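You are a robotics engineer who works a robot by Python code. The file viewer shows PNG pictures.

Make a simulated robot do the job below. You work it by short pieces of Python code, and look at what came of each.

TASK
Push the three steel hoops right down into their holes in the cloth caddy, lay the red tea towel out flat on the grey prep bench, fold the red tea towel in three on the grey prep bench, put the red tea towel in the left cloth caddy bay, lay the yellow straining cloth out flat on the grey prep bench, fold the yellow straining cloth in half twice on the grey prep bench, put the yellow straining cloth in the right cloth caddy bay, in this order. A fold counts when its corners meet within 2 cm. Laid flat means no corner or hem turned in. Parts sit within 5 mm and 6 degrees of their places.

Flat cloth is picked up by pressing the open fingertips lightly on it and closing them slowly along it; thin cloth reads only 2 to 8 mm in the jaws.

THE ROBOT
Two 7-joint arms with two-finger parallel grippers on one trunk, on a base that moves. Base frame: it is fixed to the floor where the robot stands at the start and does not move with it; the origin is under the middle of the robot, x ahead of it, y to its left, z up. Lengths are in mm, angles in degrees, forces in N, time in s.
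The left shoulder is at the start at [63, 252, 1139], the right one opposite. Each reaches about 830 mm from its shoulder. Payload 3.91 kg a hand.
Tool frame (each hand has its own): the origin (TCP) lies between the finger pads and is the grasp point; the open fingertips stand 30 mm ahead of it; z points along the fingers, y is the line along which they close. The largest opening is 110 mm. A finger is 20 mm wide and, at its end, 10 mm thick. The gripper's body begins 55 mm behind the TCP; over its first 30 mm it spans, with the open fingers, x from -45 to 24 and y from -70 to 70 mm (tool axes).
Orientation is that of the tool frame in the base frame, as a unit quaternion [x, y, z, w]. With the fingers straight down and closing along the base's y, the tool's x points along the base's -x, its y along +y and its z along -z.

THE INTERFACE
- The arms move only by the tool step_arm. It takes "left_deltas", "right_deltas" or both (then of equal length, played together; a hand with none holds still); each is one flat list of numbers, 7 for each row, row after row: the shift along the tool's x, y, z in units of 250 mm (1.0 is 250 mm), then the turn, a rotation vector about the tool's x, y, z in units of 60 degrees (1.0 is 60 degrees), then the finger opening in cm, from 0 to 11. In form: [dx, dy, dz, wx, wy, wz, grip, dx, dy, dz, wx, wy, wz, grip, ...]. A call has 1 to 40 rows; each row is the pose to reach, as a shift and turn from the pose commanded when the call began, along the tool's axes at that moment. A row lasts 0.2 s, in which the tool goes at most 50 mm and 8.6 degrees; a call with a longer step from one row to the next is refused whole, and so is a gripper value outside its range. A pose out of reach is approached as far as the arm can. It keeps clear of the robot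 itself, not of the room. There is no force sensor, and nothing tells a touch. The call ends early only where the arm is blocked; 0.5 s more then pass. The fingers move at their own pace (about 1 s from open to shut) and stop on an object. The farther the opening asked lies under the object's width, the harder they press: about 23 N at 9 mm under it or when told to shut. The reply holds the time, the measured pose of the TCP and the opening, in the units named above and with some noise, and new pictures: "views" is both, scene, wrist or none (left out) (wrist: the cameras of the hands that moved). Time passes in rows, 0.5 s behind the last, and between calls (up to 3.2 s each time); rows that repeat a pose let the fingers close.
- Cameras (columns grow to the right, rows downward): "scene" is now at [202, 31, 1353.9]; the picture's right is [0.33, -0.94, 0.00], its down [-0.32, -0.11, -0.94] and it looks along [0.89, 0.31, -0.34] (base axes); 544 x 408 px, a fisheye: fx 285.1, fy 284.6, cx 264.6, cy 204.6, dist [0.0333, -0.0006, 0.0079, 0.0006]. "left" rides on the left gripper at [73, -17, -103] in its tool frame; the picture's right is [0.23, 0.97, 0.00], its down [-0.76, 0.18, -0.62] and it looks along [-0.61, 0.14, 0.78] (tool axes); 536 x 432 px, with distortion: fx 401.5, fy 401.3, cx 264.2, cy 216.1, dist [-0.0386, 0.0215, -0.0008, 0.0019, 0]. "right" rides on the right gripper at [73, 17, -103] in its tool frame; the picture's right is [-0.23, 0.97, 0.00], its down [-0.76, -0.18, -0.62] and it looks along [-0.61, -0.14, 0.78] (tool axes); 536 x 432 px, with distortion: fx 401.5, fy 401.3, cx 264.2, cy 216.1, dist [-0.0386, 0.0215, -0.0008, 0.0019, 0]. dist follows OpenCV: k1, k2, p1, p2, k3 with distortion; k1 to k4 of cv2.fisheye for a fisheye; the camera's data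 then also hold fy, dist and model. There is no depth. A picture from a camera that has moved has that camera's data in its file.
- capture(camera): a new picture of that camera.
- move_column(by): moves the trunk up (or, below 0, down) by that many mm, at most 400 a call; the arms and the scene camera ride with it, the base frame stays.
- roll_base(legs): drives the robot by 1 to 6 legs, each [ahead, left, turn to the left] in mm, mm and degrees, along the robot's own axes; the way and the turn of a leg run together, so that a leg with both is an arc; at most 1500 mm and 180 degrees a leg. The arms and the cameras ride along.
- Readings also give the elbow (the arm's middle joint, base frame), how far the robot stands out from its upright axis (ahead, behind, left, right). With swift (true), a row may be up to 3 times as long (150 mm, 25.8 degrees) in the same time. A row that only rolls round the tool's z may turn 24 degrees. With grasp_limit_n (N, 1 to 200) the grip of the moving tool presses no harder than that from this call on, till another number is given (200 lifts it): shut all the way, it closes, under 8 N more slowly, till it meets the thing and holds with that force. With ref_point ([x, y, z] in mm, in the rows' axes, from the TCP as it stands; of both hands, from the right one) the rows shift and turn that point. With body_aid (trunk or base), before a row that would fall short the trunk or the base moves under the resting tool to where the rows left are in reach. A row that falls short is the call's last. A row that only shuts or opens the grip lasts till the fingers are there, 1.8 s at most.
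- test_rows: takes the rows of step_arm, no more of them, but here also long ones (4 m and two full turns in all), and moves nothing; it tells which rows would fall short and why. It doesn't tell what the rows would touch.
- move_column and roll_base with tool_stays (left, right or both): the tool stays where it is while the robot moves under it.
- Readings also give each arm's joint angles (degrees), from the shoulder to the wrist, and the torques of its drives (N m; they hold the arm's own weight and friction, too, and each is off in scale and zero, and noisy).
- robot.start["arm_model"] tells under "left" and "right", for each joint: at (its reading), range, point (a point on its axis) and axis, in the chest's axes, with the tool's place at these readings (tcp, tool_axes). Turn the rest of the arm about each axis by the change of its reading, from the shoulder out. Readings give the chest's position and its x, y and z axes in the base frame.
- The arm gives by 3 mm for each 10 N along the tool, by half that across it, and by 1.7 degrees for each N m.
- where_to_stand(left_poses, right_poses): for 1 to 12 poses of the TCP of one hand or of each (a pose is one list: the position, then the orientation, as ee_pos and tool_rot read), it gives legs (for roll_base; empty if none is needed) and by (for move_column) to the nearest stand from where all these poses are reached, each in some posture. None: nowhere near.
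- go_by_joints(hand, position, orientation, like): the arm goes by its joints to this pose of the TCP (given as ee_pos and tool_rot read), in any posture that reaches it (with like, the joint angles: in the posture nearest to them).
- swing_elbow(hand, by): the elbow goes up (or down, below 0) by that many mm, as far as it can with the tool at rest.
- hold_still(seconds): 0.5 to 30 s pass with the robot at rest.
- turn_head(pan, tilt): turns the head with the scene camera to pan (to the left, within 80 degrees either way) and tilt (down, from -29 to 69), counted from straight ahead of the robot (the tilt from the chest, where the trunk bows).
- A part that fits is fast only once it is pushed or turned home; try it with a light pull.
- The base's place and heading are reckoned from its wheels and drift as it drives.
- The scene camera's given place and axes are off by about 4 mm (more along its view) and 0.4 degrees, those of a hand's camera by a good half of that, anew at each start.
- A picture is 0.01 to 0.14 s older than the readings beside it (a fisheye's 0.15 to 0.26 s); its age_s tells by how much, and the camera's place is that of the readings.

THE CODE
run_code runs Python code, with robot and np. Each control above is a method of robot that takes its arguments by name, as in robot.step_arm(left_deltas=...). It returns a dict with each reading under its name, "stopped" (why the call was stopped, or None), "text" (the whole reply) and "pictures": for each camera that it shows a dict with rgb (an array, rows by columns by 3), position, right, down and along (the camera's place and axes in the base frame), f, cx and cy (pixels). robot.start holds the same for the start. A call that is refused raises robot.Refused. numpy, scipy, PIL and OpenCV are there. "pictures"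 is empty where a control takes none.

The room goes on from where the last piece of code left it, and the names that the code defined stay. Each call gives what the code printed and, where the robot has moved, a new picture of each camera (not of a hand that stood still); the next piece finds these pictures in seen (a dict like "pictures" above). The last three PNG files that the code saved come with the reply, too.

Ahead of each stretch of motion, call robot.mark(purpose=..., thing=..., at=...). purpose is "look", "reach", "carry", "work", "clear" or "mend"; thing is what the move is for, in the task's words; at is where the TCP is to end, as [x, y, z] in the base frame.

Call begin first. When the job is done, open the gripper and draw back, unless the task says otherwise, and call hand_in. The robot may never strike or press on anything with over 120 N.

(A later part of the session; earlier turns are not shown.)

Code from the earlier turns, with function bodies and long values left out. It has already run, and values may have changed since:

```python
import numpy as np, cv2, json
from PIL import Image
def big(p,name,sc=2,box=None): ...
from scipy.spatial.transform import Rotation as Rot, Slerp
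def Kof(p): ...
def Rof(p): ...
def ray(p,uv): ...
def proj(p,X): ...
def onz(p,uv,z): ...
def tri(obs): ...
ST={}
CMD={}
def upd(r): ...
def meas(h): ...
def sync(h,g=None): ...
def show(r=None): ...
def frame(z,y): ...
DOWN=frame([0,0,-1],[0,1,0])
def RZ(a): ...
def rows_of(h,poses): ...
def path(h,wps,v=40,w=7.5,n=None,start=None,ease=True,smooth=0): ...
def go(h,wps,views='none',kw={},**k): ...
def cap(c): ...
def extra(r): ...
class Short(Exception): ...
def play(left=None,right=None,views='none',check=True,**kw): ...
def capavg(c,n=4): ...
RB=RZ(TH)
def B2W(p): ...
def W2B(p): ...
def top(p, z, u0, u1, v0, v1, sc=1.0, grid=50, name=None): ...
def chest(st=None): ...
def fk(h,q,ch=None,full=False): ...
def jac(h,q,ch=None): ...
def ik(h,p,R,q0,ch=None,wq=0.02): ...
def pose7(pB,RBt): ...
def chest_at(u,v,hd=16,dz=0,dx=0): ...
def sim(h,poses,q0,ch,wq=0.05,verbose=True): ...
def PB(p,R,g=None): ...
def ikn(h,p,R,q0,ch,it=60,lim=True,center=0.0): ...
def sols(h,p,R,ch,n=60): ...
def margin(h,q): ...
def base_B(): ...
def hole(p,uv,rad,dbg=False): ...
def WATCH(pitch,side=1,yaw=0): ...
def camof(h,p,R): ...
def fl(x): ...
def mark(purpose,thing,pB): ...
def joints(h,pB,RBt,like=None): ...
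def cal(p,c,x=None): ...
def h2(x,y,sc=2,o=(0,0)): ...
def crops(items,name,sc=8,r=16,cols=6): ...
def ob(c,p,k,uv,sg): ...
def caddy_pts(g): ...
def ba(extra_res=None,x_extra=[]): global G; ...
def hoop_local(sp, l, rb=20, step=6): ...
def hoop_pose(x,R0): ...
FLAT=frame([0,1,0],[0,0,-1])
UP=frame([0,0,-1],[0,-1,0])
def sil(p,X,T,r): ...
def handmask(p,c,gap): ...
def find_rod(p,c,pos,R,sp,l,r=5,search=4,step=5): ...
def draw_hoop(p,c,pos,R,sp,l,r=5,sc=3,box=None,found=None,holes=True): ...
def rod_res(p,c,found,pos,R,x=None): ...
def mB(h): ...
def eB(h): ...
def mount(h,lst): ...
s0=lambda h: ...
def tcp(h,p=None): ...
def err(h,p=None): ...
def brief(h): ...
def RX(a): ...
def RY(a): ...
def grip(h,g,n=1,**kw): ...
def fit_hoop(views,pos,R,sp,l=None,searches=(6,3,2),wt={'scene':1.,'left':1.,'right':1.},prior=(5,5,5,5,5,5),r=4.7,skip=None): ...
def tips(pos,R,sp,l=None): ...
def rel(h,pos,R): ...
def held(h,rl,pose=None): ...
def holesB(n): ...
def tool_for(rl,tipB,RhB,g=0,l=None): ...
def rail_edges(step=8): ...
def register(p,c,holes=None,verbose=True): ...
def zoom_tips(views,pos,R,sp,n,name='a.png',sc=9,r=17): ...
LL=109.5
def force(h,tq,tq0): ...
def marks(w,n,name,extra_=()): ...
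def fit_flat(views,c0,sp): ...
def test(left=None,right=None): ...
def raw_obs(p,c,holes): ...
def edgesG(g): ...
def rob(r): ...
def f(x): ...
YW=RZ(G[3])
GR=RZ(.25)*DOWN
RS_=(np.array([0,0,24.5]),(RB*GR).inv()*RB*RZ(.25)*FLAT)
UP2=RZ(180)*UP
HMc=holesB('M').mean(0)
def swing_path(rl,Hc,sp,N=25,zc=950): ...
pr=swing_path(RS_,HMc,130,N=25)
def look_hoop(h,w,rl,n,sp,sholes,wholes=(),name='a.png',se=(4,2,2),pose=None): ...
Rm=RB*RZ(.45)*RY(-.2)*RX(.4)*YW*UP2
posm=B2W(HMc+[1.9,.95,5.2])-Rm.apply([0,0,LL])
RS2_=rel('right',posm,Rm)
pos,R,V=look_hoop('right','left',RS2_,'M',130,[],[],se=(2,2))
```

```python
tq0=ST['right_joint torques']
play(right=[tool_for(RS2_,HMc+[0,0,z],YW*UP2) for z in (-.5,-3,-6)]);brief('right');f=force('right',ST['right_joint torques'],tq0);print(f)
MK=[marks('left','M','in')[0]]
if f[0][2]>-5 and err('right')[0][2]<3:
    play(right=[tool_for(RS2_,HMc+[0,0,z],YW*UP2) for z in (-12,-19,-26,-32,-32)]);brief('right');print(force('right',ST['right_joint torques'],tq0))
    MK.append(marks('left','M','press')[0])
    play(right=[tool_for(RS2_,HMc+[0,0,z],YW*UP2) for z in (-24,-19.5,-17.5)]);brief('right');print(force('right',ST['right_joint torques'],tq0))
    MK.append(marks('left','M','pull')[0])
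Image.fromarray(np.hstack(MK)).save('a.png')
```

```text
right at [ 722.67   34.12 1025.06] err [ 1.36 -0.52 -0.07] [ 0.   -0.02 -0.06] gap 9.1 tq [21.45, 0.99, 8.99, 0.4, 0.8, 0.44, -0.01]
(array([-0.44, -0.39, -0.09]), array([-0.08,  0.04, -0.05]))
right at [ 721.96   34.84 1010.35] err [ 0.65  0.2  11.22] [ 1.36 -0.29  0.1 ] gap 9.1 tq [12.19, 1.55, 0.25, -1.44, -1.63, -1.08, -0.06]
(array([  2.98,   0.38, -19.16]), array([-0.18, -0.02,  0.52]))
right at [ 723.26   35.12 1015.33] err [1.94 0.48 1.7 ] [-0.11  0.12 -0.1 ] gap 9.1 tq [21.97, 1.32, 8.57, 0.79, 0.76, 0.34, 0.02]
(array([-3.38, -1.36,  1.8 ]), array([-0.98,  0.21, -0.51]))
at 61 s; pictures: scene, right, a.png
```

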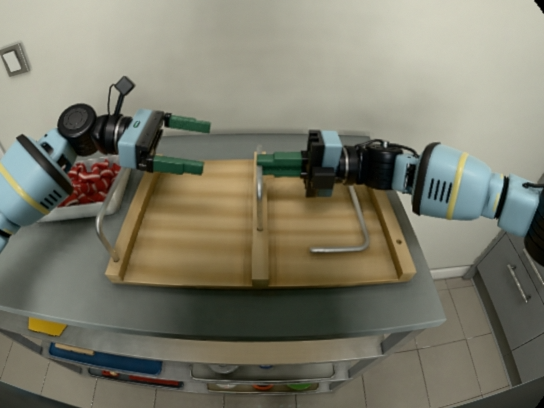

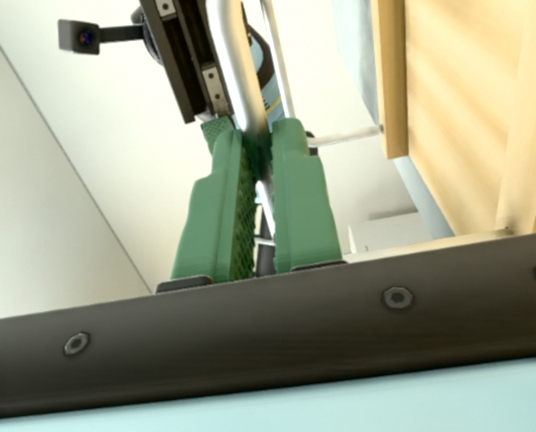

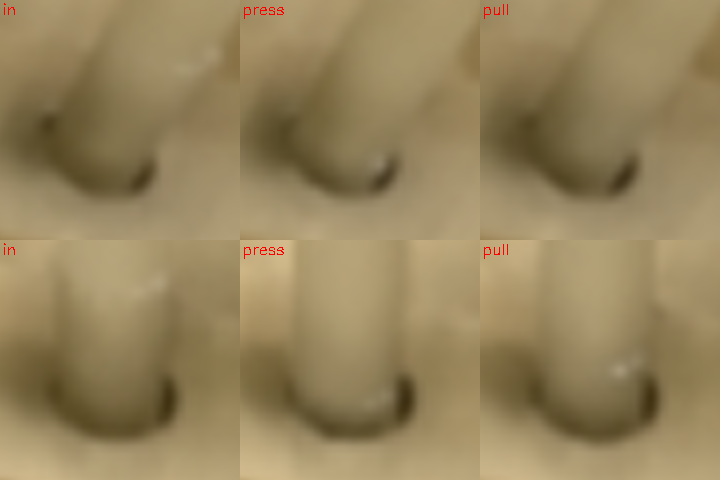

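```python
mark('work','small steel hoop',[722,35,1009])
play(right=[tool_for(RS2_,HMc+[0,0,z],YW*UP2) for z in (-22,-27,-27,-23)])
mark('clear','small steel hoop',[722,-20,1025])
p,Rt,_=CMD['right']
pr=[(p,Rt,28),(p+B2W([0,-6,0]),Rt,32),(p+B2W([0,-28,1]),Rt,34)]
play(right=pr)
mark('reach','medium steel hoop',[724.4,-136.3,931])
ch=chest();p0,R0,_=CMD['right'];pe=B2W([724.4,-136.3,975]);Re=RB*GR
qa,_=ik('right',p0,R0,ST['right_joint angles'],ch);qb,e=ik('right',pe,Re,[125,28,-105,82,-80,80,-128],ch)
aa=np.linspace(0,1,101);Rs=[Rot.from_matrix(fk('right',qa+(qb-qa)*a,ch)[1]) for a in aa]
S=np.r_[0,np.cumsum([(a.inv()*b).magnitude() for a,b in zip(Rs,Rs[1:])])];S/=S[-1]
N=24;w=np.ones(N);w[0]=.4;w[-1]=.6;ts=np.cumsum(w)/w.sum();pr=[]
for t in ts:
    R=Rot.from_matrix(fk('right',qa+(qb-qa)*np.interp(t,S,aa),ch)[1]) if t<.9999 else Re
    p=p0+(pe-p0)*(1-(1-t)**3);p[2]=p0[2]+(pe[2]-p0[2])*t**2+25*np.sin(np.pi*t);pr.append((p,R,34-8*t))
print(max(np.degrees((a[1].inv()*b[1]).magnitude()) for a,b in zip(pr,pr[1:])))
play(right=pr);show()
R11=register(capavg('right'),'right',[]);L11=register(capavg('left'),'left',[]);A11=register(capavg('scene'),'scene',['Rn'])
pos,R,F=fit_hoop([(L11,'left'),(A11,'scene')],B2W(HMc+[0,0,LL-22]),RB*YW*UP,130,searches=(3,2,2));print(tips(pos,R,130)-holesB('M'))
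pM3,RM3=fit_flat([(A11,'scene'),(R11,'right')],[724.4,-136.3,906.3],200)
Image.fromarray(draw_hoop(R11,'right',pM3,RM3,200,LL,sc=2)).save('a.png')
```

```text
8.207135941198713
Traceback (most recent call last):
  File "code47", line 18, in <module>
    play(right=pr);show()
    ~~~~^^^^^^^^^^
  File "code5", line 12, in play
    if 'fall short' in t: raise Short(t)
                          ^^^^^^^^^^^^^^
Short: right hand would fall short: row 24 (row 24: joint 3, 6 at its end (1 is at the shoulder); short by 4.0 mm and 285.0 degrees; another posture of the arm reaches the last pose; with body_aid the robot looks for a place from which the rows are in reach)
at 63 s; pictures: scene, right
```

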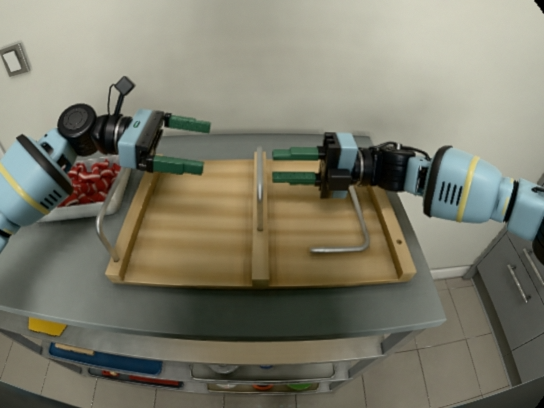

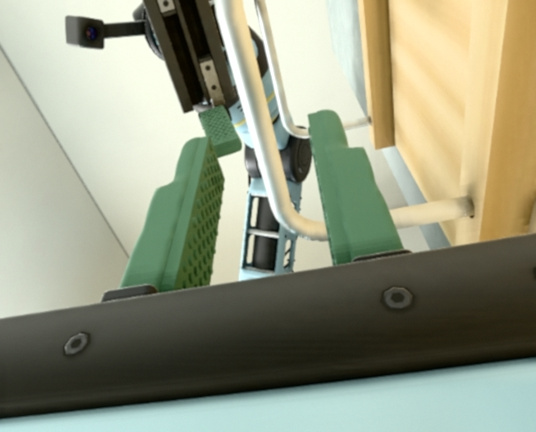

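```python
def rows_of(h,poses):
    p0,R0,_=CMD[h]; out=[];prev=np.zeros(3)
    for p,R,g in poses:
        d=R0.inv().apply(np.array(p)-p0)/250; w=np.degrees((R0.inv()*R).as_rotvec());n=np.linalg.norm(w)
        if n>90:
            w2=w*(1-360/n)
            if np.linalg.norm(w2-prev)<np.linalg.norm(w-prev): w=w2
        prev=w
        out+=list(d)+list(w/60)+[float(np.clip(g/10,0,11))]
    return [float(x) for x in out]
play(right=pr);show()
R11=register(capavg('right'),'right',[]);L11=register(capavg('left'),'left',[]);A11=register(capavg('scene'),'scene',['Rn'])
pos,R,F=fit_hoop([(L11,'left'),(A11,'scene')],B2W(HMc+[0,0,LL-22]),RB*YW*UP,130,searches=(3,2,2));print(tips(pos,R,130)-holesB('M'))
pM3,RM3=fit_flat([(A11,'scene'),(R11,'right')],[724.4,-136.3,906.3],200)
Image.fromarray(draw_hoop(R11,'right',pM3,RM3,200,LL,sc=2)).save('a.png')
```

```text
left [ 654.4  369.3 1051.2] z [0.315, -0.918, -0.242] y [-0.946, -0.325, 0.001] gap 107.6 err [ 0.92 -0.14  1.2 ] rerr 0.1
   q [90.1, 42.5, -56.3, 84.8, 133.6, -58.3, 115.0] tq [26.3, 2.95, 7.0, 2.16, 1.11, 0.59, 0.03] elb [301.2, 615.2, 1040.6]
right [733.3  68.1 975.2] z [-0.002, -0.0, -1.0] y [-0.283, 0.959, 0.0] gap 26.0 err [-0.61 -0.55  0.2 ] rerr 0.2
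   q [130.9, 30.1, -109.1, 82.5, -75.6, 80.4, -131.9] tq [21.61, -0.74, 7.82, -1.92, 0.14, 0.05, 0.1] elb [579.5, -193.0, 1206.7]
t 68.6 stopped None base [128.4, 93.8, 15.6] chest [171.1, 103.9, 1150.0] trunk [-405.0, 109.0] out [651.0, 289.0, 538.0, 472.0]
reg right [ 1.44  0.23 -0.62 -0.02  0.    0.  ] n 21 med 0.2 []
reg left [-0.04 -0.68 -0.08  0.09 -0.04  0.01] n 100 med 0.09 []
reg scene [ 0.17  0.03  0.49  0.02 -0.    0.05] n 192 med 0.1 [('Rn', [-0.1, -0.0])]
fit dx [ 0.27  0.24 -0.25  0.38 -0.46  0.47] sd [0.18 0.16 0.15 0.18 0.2  0.11] n [47, 62] med 0.12114941276735976
[[  1.09   0.44 -22.77]
 [  1.19   1.51 -21.72]]
fit dx [ 2.07  0.48  0.24  0.01 -0.46  0.08] sd [0.41 0.06 0.39 0.05 0.13 0.08] n [66, 25] med 0.0932139219036909
[ 726.47 -135.82  906.54] [ 0.   -0.46  0.48]
at 69 s; pictures: scene, right, a.png
```

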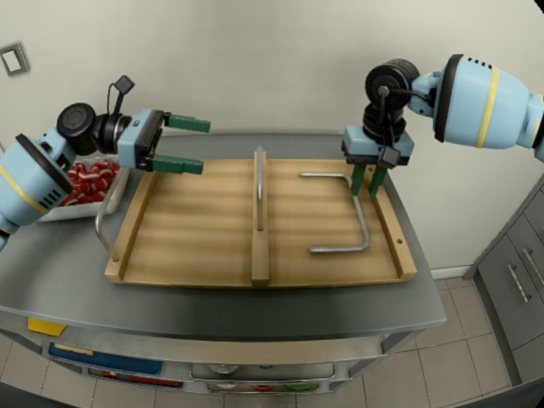

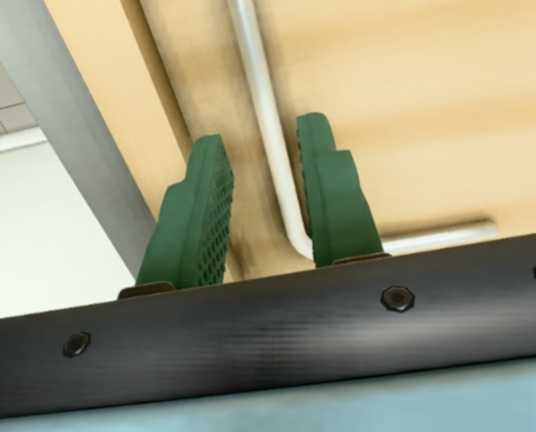

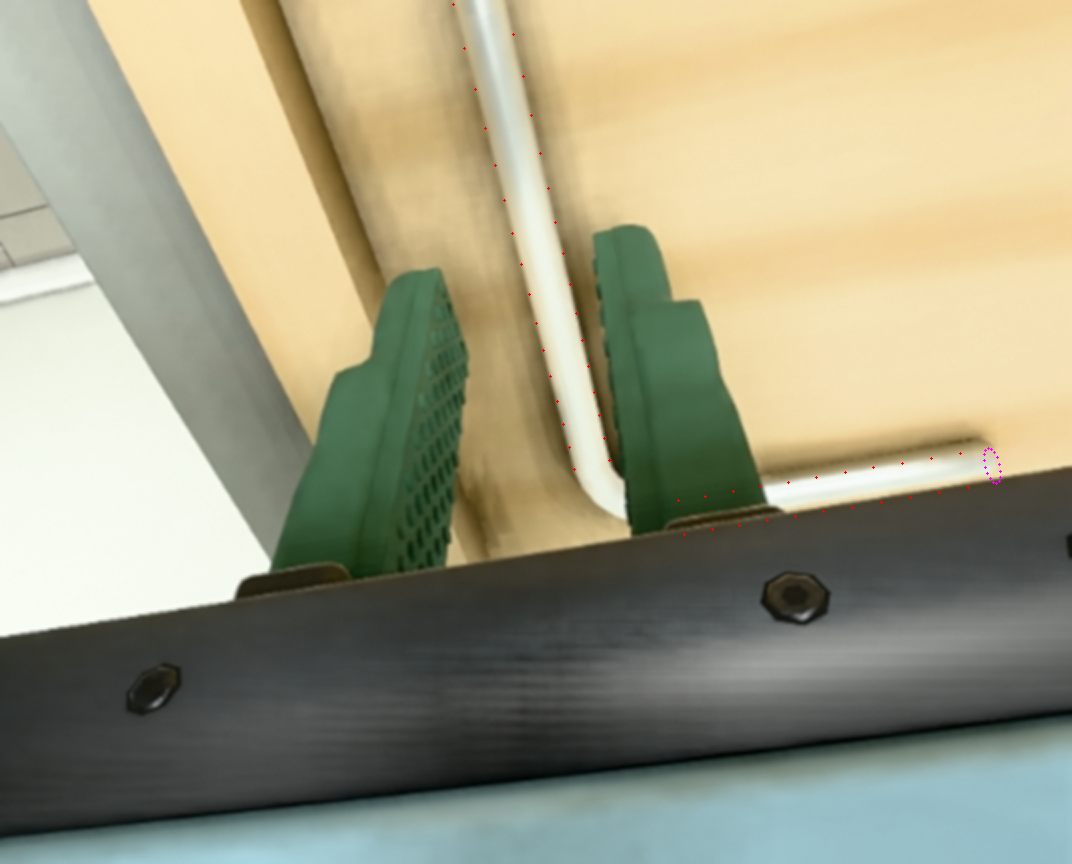

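```python
mark('reach','medium steel hoop',[725,-136.2,931])
play(right=[PB([724.7,-136.2,962],GR,26),PB([725,-136.2,946],GR,25),PB([725,-136.2,936],GR,24),PB([725,-136.2,931],GR,22)]+[PB([725,-136.2,931],GR,g) for g in(12,0,0)]);brief('right')
RM_=(np.array([0,0,24.5]),(RB*GR).inv()*RB*RZ(.25)*FLAT)
HRc=holesB('R').mean(0)
pr=swing_path(RM_,HRc,200,N=25)
for pos_,pit in(([735,-40,1075],16),([735,-30,1075],12)):
    c=camof('left',B2W(pos_),RB*WATCH(pit,-1,3));print(W2B(c['position']),proj(c,B2W(np.r_[holesB('R'),holesB('R')+[0,0,112]])).round(0).tolist())
pl=[tuple(CMD['left'])]*12+path('left',[PB([731,140,1082],WATCH(16,-1,3)),PB([735,-40,1078],WATCH(16,-1,3))],n=14,smooth=1)
print(test(left=pl,right=pr))
```

```text
right at [ 724.57 -135.66  931.19] err [-0.43  0.54  0.19] [0.11 0.19 0.18] gap 9.1 tq [21.72, -0.28, 7.57, -1.75, 0.04, 0.04, 0.02]
0 [ 725. -136.  939.] [[625.0, -27.0, 915.0], [825.0, -26.0, 915.0]]
3 [ 725. -138.  971.] [[641.0, -14.0, 960.0], [839.0, -43.0, 946.0]]
6 [ 725. -145.  992.] [[690.0, 1.0, 1010.0], [860.0, -90.0, 954.0]]
9 [ 725. -153. 1016.] [[746.0, -8.0, 1050.0], [860.0, -139.0, 952.0]]
12 [ 725. -162. 1046.] [[798.0, -36.0, 1080.0], [838.0, -182.0, 950.0]]
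15 [ 725. -172. 1076.] [[839.0, -76.0, 1092.0], [798.0, -210.0, 950.0]]
18 [ 724. -183. 1094.] [[860.0, -120.0, 1078.0], [745.0, -221.0, 950.0]]
21 [ 724. -195. 1095.] [[859.0, -158.0, 1039.0], [689.0, -215.0, 950.0]]
24 [ 724. -207. 1070.] [[838.0, -182.0, 975.0], [641.0, -197.0, 945.0]]
27 [ 724. -212. 1041.] [[824.0, -187.0, 932.0], [624.0, -188.0, 932.0]]
max turn 7.94597845741459 max step 19.0
[ 747.85   39.67 1173.56] [[369.0, 200.0], [138.0, 146.0], [442.0, 98.0], [133.0, 14.0]]
[ 747.5    56.34 1167.82] [[365.0, 207.0], [139.0, 156.0], [432.0, 104.0], [137.0, 26.0]]
every row is in reach
at 71 s; pictures: scene, right
```

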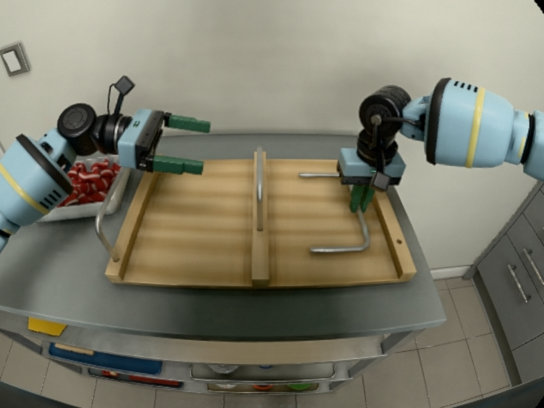

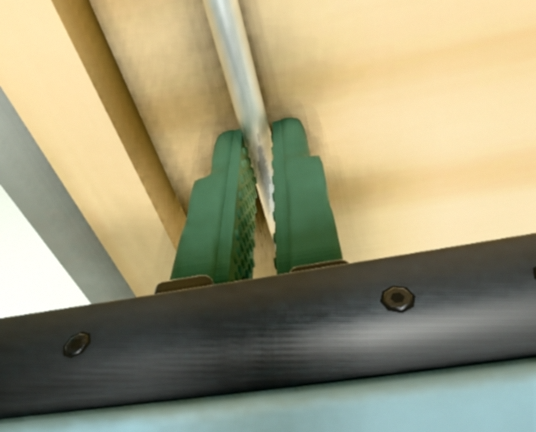

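```python
def segd(P,a,b):
    t=np.clip((P-a)@(b-a)/((b-a)@(b-a)),0,1);return np.linalg.norm(P-a-t[:,None]*(b-a),axis=1)
def hoop_pts(n):
    h=holesB(n);T=h+[0,0,LL-22]
    return B2W(np.r_[np.linspace(T[0],T[1],20),np.linspace(h[0],T[0],6),np.linspace(h[1],T[1],6)])
HP=np.r_[hoop_pts('L'),hoop_pts('M')]
def clear(h,q,ch=None,P=None):
    P=HP if P is None else P
    t,Rt,pts,ax=fk(h,q,ch,True)
    return segd(P,pts[3],pts[4]).min().round(0),segd(P,pts[4],pts[5]).min().round(0),segd(P,pts[5],t-55*Rt[:,2]).min().round(0)
print(clear('left',ST['left_joint angles']))
for pB,pit in(([735,-30,1095],18),([735,0,1095],18),([735,-30,1110],22)):
    q=np.array(ST['left_joint angles'])
    for o in path('left',[PB([731,140,pB[2]],WATCH(pit,-1,3)),PB(pB,WATCH(pit,-1,3))],n=8): q,e=ik('left',o[0],o[1],q,ch,.05)
    c=camof('left',B2W(pB),RB*WATCH(pit,-1,3))
    print(pB,q.round(0),e.round(2),W2B(fk('left',q,ch,True)[2][3]),clear('left',q),proj(c,B2W(np.r_[holesB('R'),holesB('R')+[0,0,112]])).round(0).tolist())
```

```text
(np.float64(177.0), np.float64(103.0), np.float64(74.0))
[735, -30, 1095] [104.  19. -69.  78. 119. -45. 134.] 0.0 [ 532.89  381.98 1085.86] (np.float64(91.0), np.float64(92.0), np.float64(108.0)) [[361.0, 195.0], [144.0, 144.0], [427.0, 103.0], [139.0, 26.0]]
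[735, 0, 1095] [103.  23. -67.  81. 121. -46. 133.] 0.0 [ 525.85  404.94 1082.64] (np.float64(96.0), np.float64(96.0), np.float64(101.0)) [[361.0, 171.0], [154.0, 121.0], [423.0, 77.0], [153.0, 2.0]]
[735, -30, 1110] [108.  18. -70.  77. 117. -48. 139.] 0.0 [ 536.8   378.37 1106.44] (np.float64(112.0), np.float64(115.0), np.float64(126.0)) [[358.0, 187.0], [147.0, 136.0], [423.0, 103.0], [142.0, 27.0]]
at 71 s; pictures: none, as the robot has not moved
```

```python
WL2=WATCH(22,-1,3)
mark('carry','medium steel hoop',W2B(pr[-1][0]))
pl=[tuple(CMD['left'])]*10+path('left',[PB([731,150,1105],WL2),PB([733,70,1115],WL2)],n=8,smooth=1)
play(left=pl,right=pr[:18]);print(W2B(ST['left_elbow']),clear('left',ST['left_joint angles']))
pl=path('left',[PB([735,-30,1110],WL2)],n=7) if W2B(ST['left_elbow'])[2]>1060 else None
play(left=pl,right=pr[18:]);show();print(clear('left',ST['left_joint angles']))
pos,R,V=look_hoop('right','left',RM_,'R',200,[],[],se=(6,3,2,2))
```

```text
[ 510.43  448.27 1099.  ] (np.float64(144.0), np.float64(138.0), np.float64(139.0))
left [ 716.   172.9 1110.1] z [0.298, -0.879, -0.372] y [-0.947, -0.322, 0.002] gap 107.6 err [ 1.2  -0.86  0.1 ] rerr 0.3
   q [107.0, 17.7, -68.5, 76.7, 116.5, -48.6, 138.6] tq [28.75, -0.42, 7.14, 1.66, 0.71, 0.98, -0.03] elb [411.4, 507.4, 1103.0]
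right [ 754.    -1.8 1036.5] z [-0.279, 0.96, -0.0] y [0.001, 0.0, -1.0] gap 9.1 err [-0.64  2.75  0.35] rerr 0.1
   q [112.3, 52.2, -104.0, 67.8, 8.7, 76.0, -17.1] tq [19.9, 0.53, 7.88, -0.69, 1.11, 0.29, -0.02] elb [537.9, -310.9, 1120.4]
t 77.6 stopped None base [128.4, 93.8, 15.6] chest [170.4, 103.4, 1153.2] trunk [-405.0, 109.0] out [680.0, 288.0, 404.0, 567.0]
(np.float64(110.0), np.float64(114.0), np.float64(126.0))
reg scene [0.13 0.2  0.07 0.03 0.   0.03] n 233 med 0.12 []
reg left [ 0.11 -0.58 -0.03  0.09  0.03 -0.09] n 61 med 0.09 []
fit dx [ 0.06  0.65 -0.38  1.39 -0.6   0.24] sd [0.19 0.32 0.27 0.31 0.1  0.11] n [72, 57] med 0.2016952477496763
tips-holes [[1.2  2.89 2.59]
 [1.2  3.72 4.72]] tilt [ 1.39 -0.6   0.24]
at 78 s; pictures: scene, right, left, a.png, b.png
```

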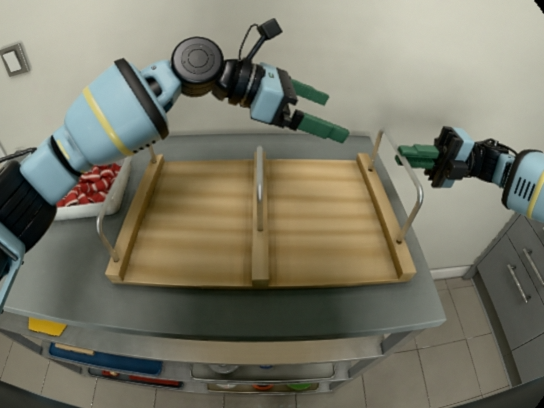

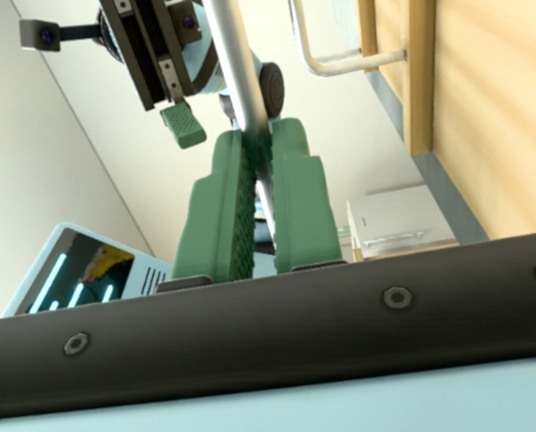

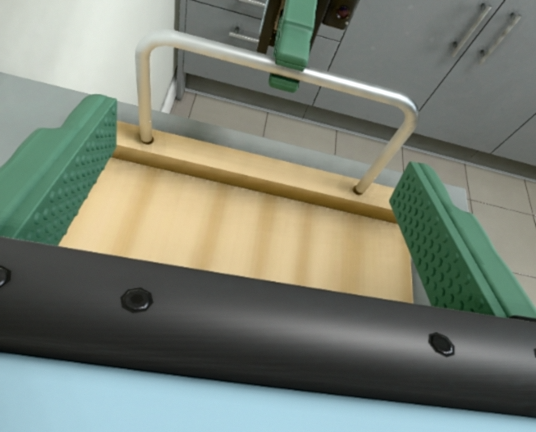

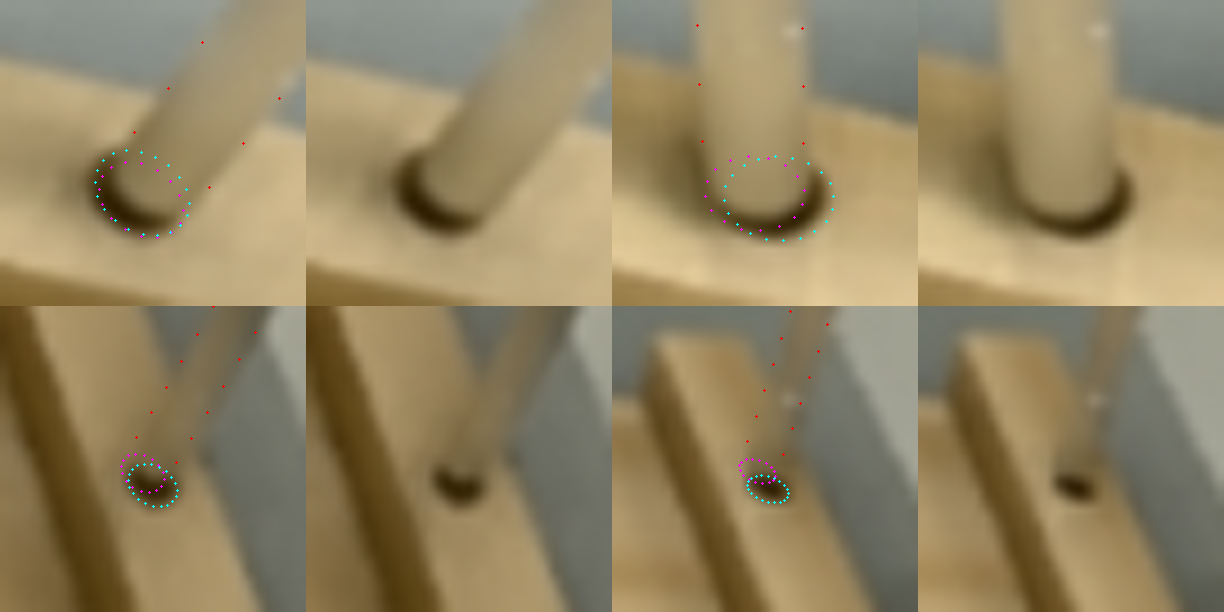

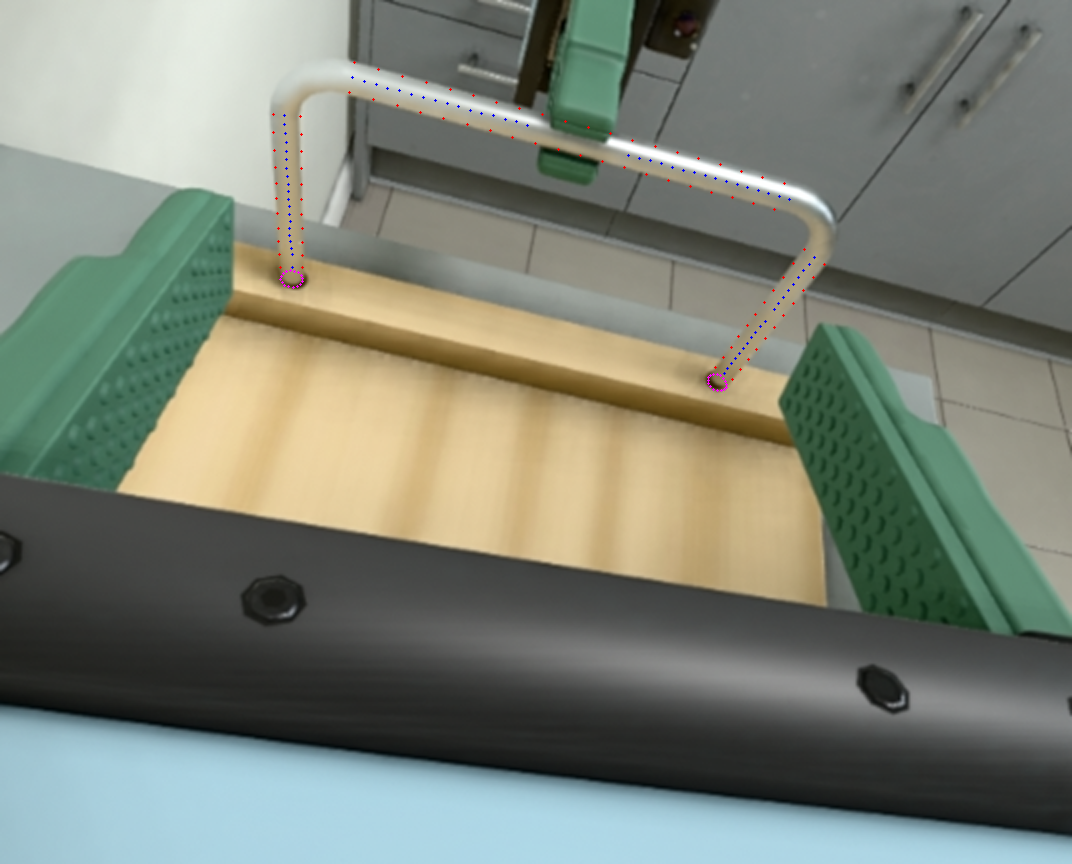

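```python
Rm=RB*RZ(.15)*RY(-.4)*RX(.7)*YW*UP2
posm=B2W(HRc+[.9,2.0,3.3])-Rm.apply([0,0,LL])
RM2_=rel('right',posm,Rm)
mark('work','medium steel hoop',[724,-213,1010])
play(right=path('right',[tool_for(RM2_,HRc+[0,0,1.2],YW*UP2)],n=2));brief('right')
pos,R,V=look_hoop('right','left',RM2_,'R',200,[],[],se=(2,2))
```

```text
right at [ 726.27 -211.64 1036.52] err [2.31 1.39 2.15] [0.18 0.15 0.  ] gap 9.1 tq [19.56, 0.39, 8.01, -0.56, 1.18, 0.36, -0.03]
reg scene [0.1  0.17 0.09 0.02 0.01 0.02] n 230 med 0.1 []
reg left [ 0.11 -0.57 -0.04  0.09  0.03 -0.08] n 62 med 0.1 []
fit dx [0.43 0.68 2.16 0.09 0.03 0.13] sd [0.16 0.31 0.26 0.29 0.09 0.1 ] n [72, 50] med 0.15406146540686505
tips-holes [[0.36 0.62 3.42]
 [0.38 1.07 3.31]] tilt [0.09 0.03 0.13]
at 78 s; pictures: scene, a.png, b.png
```

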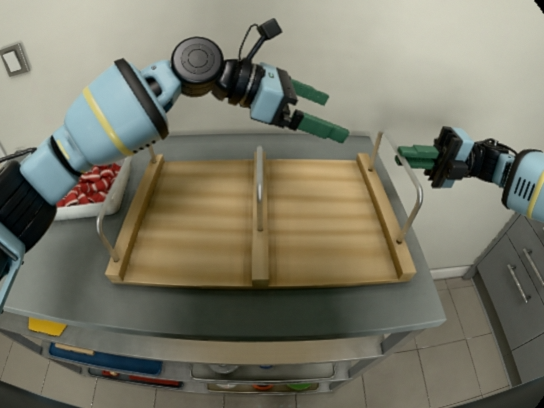

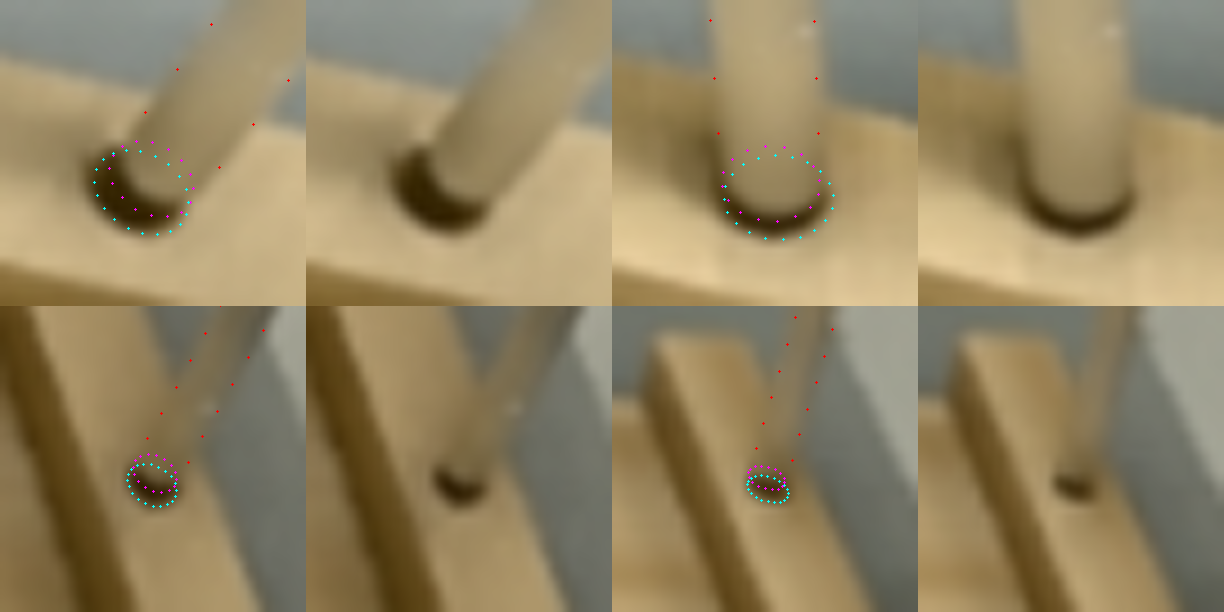

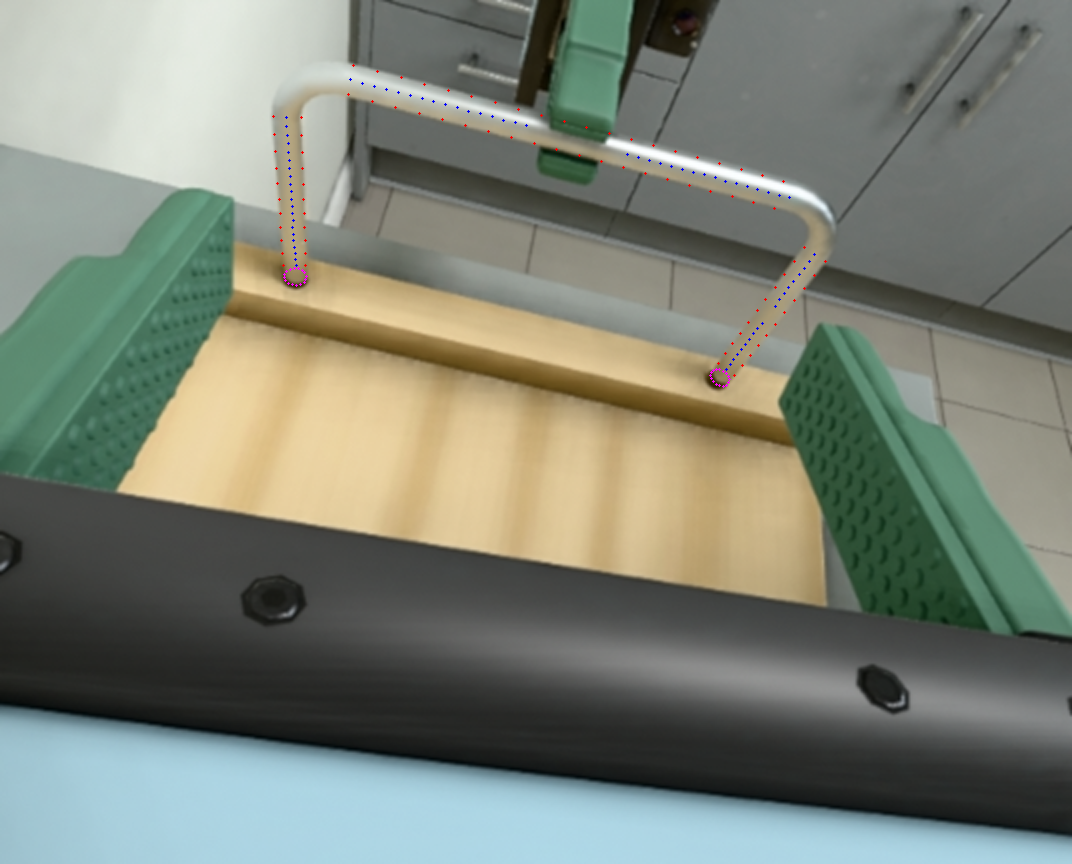

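```python
tq0=ST['right_joint torques'];Hq=HRc+[0,-.3,0]
play(right=[tool_for(RM2_,Hq+[0,0,z],YW*UP2) for z in (-1.5,-4,-7)]);brief('right');f=force('right',ST['right_joint torques'],tq0);print(f)
MK=[marks('left','R','in')[0]]
if f[0][2]>-5 and err('right')[0][2]<4:
    play(right=[tool_for(RM2_,Hq+[0,0,z],YW*UP2) for z in (-13,-20,-27,-34,-34)]);brief('right');print(force('right',ST['right_joint torques'],tq0))
    MK.append(marks('left','R','press')[0])
Image.fromarray(np.hstack(MK)).save('a.png')
```

```text
right at [ 725.41 -213.51 1028.79] err [ 1.46 -0.18  2.62] [ 0.3   0.04 -0.  ] gap 9.1 tq [20.01, 2.01, 7.67, -0.09, 1.0, 0.46, 0.05]
(array([-8.47, -0.07,  2.85]), array([-0.83,  0.13, -1.42]))
right at [ 725.22 -212.95 1009.49] err [ 1.26  0.38 10.32] [ 1.49 -0.45  0.06] gap 9.1 tq [8.44, 1.92, -0.73, -0.01, -3.08, -0.69, -0.04]
(array([-10.86,   0.33, -18.69]), array([-0.81, -0.03, -1.5 ]))
at 80 s; pictures: scene, right, a.png
```

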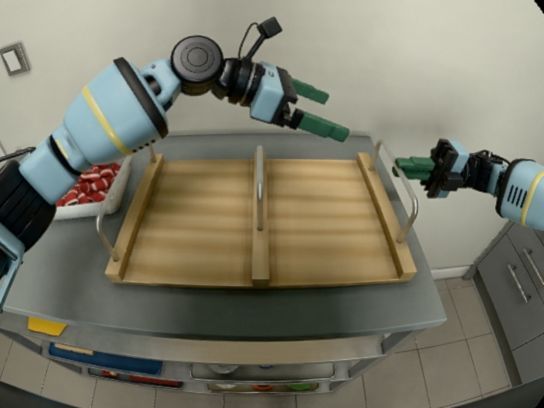

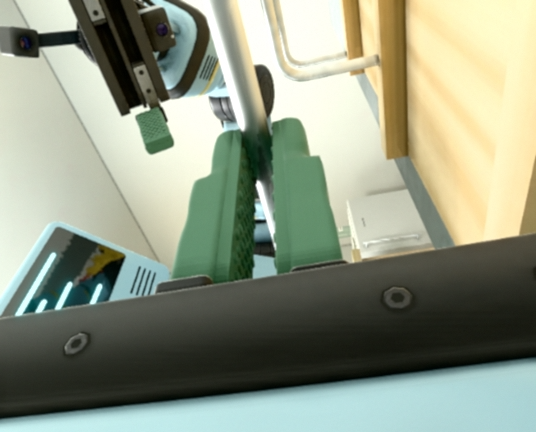

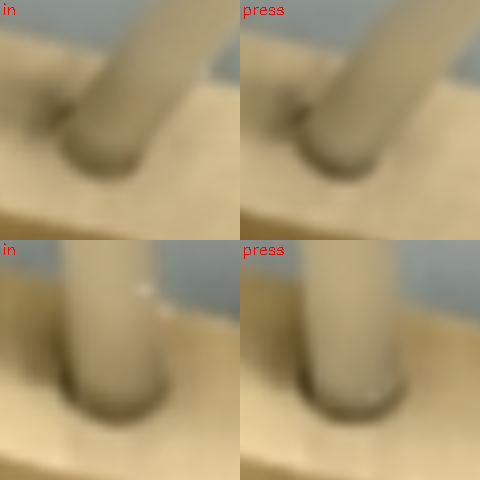

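```python
mark('clear','medium steel hoop',[600,-260,1110])
p,Rt,_=tool_for(RM2_,Hq+[0,0,-24],YW*UP2)
pr=[(p-[0,0,4],Rt,0),(p,Rt,0),(p,Rt,28),(p+B2W([0,-6,0]),Rt,32),(p+B2W([0,-30,1]),Rt,34)]
play(right=pr)
A=register(capavg('scene',6),'scene',[]);W=register(capavg('left'),'left',[])
pos,R,F=fit_hoop([(W,'left'),(A,'scene')],B2W(HRc+[0,0,LL-22]),RB*YW*UP,200,searches=(3,2,2));print(tips(pos,R,200)-holesB('R'))
def jpath(h,pe,Re,like,N,posf=None,g=None,ch=None):
    ch=ch or chest();p0,R0,g0=CMD[h]
    qa,_=ik(h,p0,R0,ST[h+'_joint angles'],ch);qb,e=ik(h,pe,Re,like,ch);print('jpath',h,qb.round(0),e.round(1))
    aa=np.linspace(0,1,101);Rs=[Rot.from_matrix(fk(h,qa+(qb-qa)*a,ch)[1]) for a in aa]
    S=np.r_[0,np.cumsum([(a.inv()*b).magnitude() for a,b in zip(Rs,Rs[1:])])];S/=S[-1]
    w=np.ones(N);w[0]=.4;w[-1]=.6;ts=np.cumsum(w)/w.sum();out=[]
    for t in ts:
        R=Rot.from_matrix(fk(h,qa+(qb-qa)*np.interp(t,S,aa),ch)[1]) if t<.9999 else Re
        out.append((posf(t,p0,pe) if posf else p0+(pe-p0)*t,R,g0+((g if g is not None else g0)-g0)*t))
    print('max turn',max(np.degrees((a[1].inv()*b[1]).magnitude()) for a,b in zip(out,out[1:])));return out
def pf(t,p0,pe):
    p=p0+(pe-p0)*t+B2W([0,-45,0])*np.sin(np.pi*t**.6);p[2]=p0[2]+(pe[2]-p0[2])*(1-(1-t)**2);return p
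pr=jpath('right',B2W([600,-240,1110]),RB*DOWN,[130,50,-90,105,-70,100,-120],24,pf,60)
pl=path('left',[PB([700,120,1125],RZ(45)*WATCH(55,-1,3),90),PB([600,330,1120],DOWN,60)],n=24,smooth=1)
print(test(left=pl,right=pr))
q=np.array(ST['left_joint angles'])
for i,o in enumerate(pl):
    q,e=ik('left',o[0],o[1],q,None,.05)
    if i%3==0: print(q.round(0),clear('left',q))
```

```text
reg scene [ 0.09  0.11 -0.07  0.01  0.01  0.06] n 228 med 0.12 []
reg left [ 0.12 -0.64 -0.03  0.08  0.01  0.01] n 62 med 0.1 []
fit dx [ 0.54 -2.07 -1.69  1.94 -0.43 -0.01] sd [0.28 0.49 0.46 0.45 0.15 0.15] n [65, 58] med 0.16522661939667116
[[  1.36   1.66 -24.4 ]
 [  1.37   1.61 -22.86]]
jpath right [ 136.   56.  -87.  108.  -73.  105. -126.] 0.0
max turn 8.003765052780107
left hand would fall short: row 7, 8 (row 7: joint 1, 7 at its end (1 is at the shoulder); short by 22.0 mm and 9.0 degrees; another posture of the arm reaches the last pose; with body_aid the robot looks for a place from which the rows are in reach)
[110.  21. -71.  82. 113. -47. 146.] (np.float64(125.0), np.float64(127.0), np.float64(127.0))
[ 149.   28. -117.   97.  127.  -27.  172.] (np.float64(283.0), np.float64(253.0), np.float64(146.0))
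[ 170.   19. -142.   99.  150.  -31.  172.] (np.float64(365.0), np.float64(287.0), np.float64(177.0))
[ 168.   30. -134.  104.  135.  -41.  159.] (np.float64(362.0), np.float64(284.0), np.float64(202.0))
[ 164.   38. -129.  103.  135.  -55.  131.] (np.float64(357.0), np.float64(286.0), np.float64(185.0))
[ 163.   42. -125.  102.  133.  -68.  106.] (np.float64(358.0), np.float64(291.0), np.float64(173.0))
[ 163.   45. -124.  102.  129.  -78.   82.] (np.float64(363.0), np.float64(297.0), np.float64(166.0))
[ 164.   49. -123.  106.  123.  -86.   60.] (np.float64(370.0), np.float64(300.0), np.float64(165.0))
at 82 s; pictures: scene, right
```

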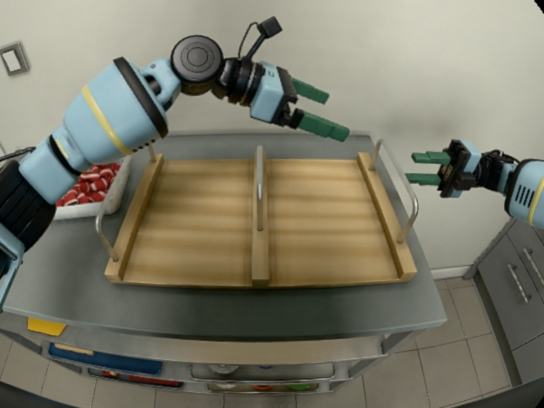

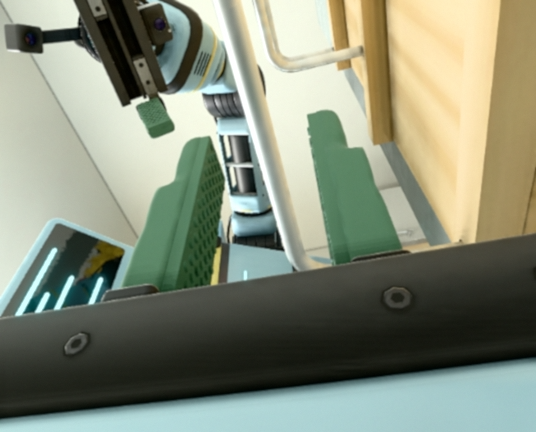

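```python
pl=jpath('left',B2W([600,350,1120]),RB*DOWN,[130,50,-85,105,105,-100,50],24,None,60)
print(test(left=pl,right=pr))
play(left=pl,right=pr);show()
mark('reach','red tea towel',[530,600,1110])
r=upd(robot.roll_base(legs=[[-75,540,0.5]]));print(extra(r));sync('left');sync('right');show();print(base_B())
A12=capavg('scene',6);L12=capavg('left');R12=capavg('right');big(A12,'a.png',2)
```

```text
jpath left [ 135.   58.  -84.  108.  107. -108.   54.] 0.0
max turn 5.013142619225702
every row is in reach
left [ 481.6  501.1 1119.7] z [0.002, 0.0, -1.0] y [-0.273, 0.962, -0.0] gap 59.7 err [ 1.32 -0.72 -0.3 ] rerr 0.2
   q [133.6, 57.4, -81.4, 108.1, 106.4, -108.6, 54.5] tq [19.95, -3.17, 6.74, -0.72, -0.05, 0.01, 0.01] elb [237.4, 659.4, 1201.7]
right [ 641.4  -63.9 1110.6] z [-0.002, -0.0, -1.0] y [-0.277, 0.961, 0.0] gap 59.7 err [-1.51  1.42  0.6 ] rerr 0.2
   q [141.5, 56.0, -93.2, 108.2, -71.1, 102.2, -126.7] tq [15.34, -2.86, 7.37, -2.37, 0.15, 0.08, 0.03] elb [509.1, -332.9, 1225.0]
t 87.7 stopped None base [128.4, 93.8, 15.6] chest [172.2, 102.9, 1147.1] trunk [-405.0, 109.0] out [506.0, 290.0, 587.0, 580.0]
[]
left [ 256.8 1016.6 1119.2] z [0.001, 0.004, -1.0] y [-0.283, 0.959, 0.004] gap 59.7 err [0. 0. 0.] rerr 0.0
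   q [133.5, 57.3, -81.4, 108.0, 106.3, -108.6, 54.5] tq [20.51, -3.94, 6.13, -0.67, 0.01, 0.01, 0.12] elb [11.7, 1172.1, 1204.3]
right [ 422.6  453.8 1111.4] z [-0.002, -0.002, -1.0] y [-0.283, 0.959, -0.002] gap 59.7 err [0. 0. 0.] rerr 0.0
   q [141.5, 56.0, -93.2, 108.1, -71.1, 102.2, -126.7] tq [15.3, -2.92, 7.45, -1.95, 0.06, -0.02, 0.01] elb [293.0, 181.5, 1223.2]
t 93.1 stopped None base [-95.7, 602.5, 15.9] chest [-50.2, 616.6, 1147.8] trunk [-402.0, 112.0] out [506.0, 290.0, 587.0, 580.0]
(array([ 74.08, 605.54]), 15.9)
at 93 s; pictures: scene, right, left, a.png
```

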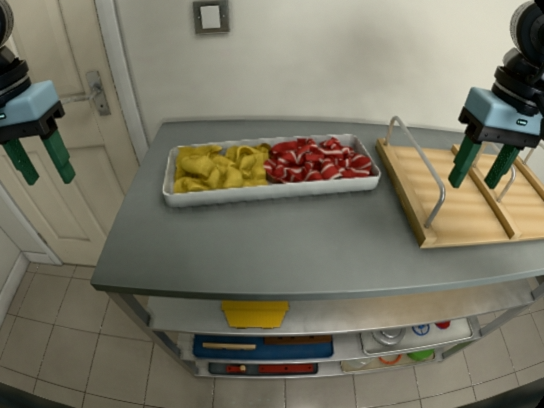

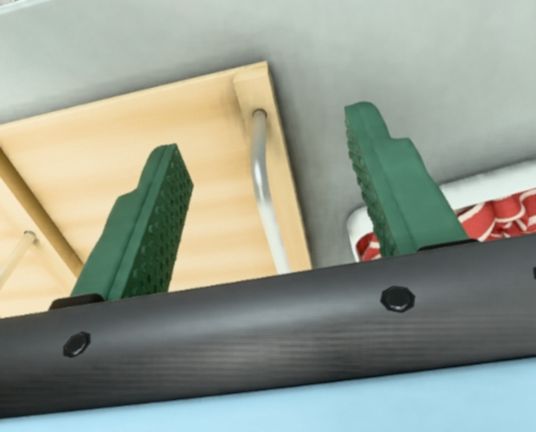

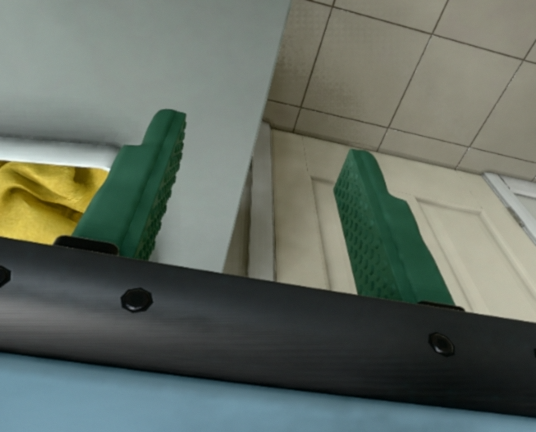

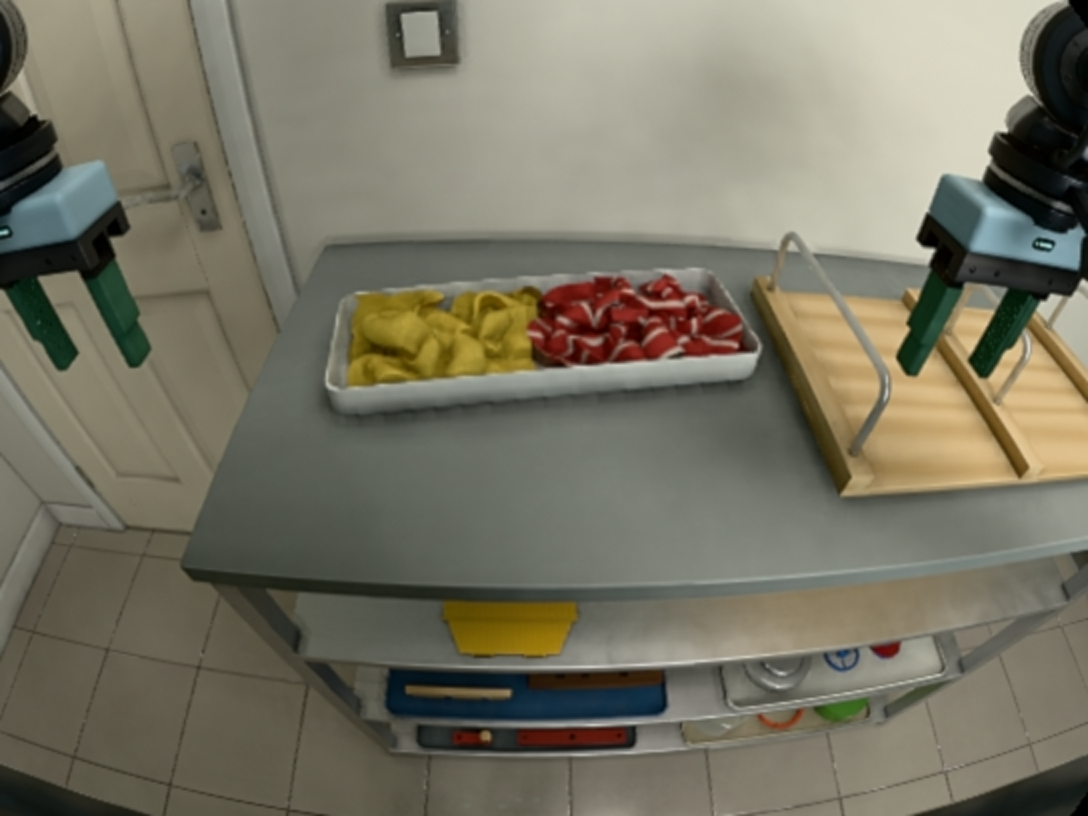

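```python
a=cal(A12,'scene');rr=cal(R12,'right');ll=cal(L12,'left')
print('caddy bottom corner',W2B(tri([(a,h2(840,496)),(rr,(266,61))])[0]))
print('hole Ln',W2B(tri([(a,h2(854,453)),(rr,(259,114))])[0]),holesB('L'))
for z in(892,):
    print(W2B(onz(a,[h2(181,566),h2(326,246),h2(540,586),h2(900,566),h2(600,242)],z)))
    print(W2B(onz(ll,[(290,0),(224,270)],z)),W2B(onz(rr,[(0,12),(40,0)],z)))
top(a,892,430,1080,250,1000,1.5,name='a.png');
big(A12,'b.png',5,(155,120,395,220))
```

```text
caddy bottom corner [558.41 312.44 891.86]
hole Ln [586.05 300.62 923.44] [[586.76 305.9  922.65]
 [856.85 307.12 922.65]]
[[ 477.89  917.66  892.  ]
 [1013.91  917.08  892.  ]
 [ 478.19  600.94  892.  ]
 [ 476.7   275.07  892.  ]
 [1011.75  506.6   892.  ]]
[[505.12 921.57 892.  ]
 [799.32 924.8  892.  ]] [[480.18 129.48 892.  ]
 [479.83 162.89 892.  ]]
at 93 s; pictures: a.png, b.png
```

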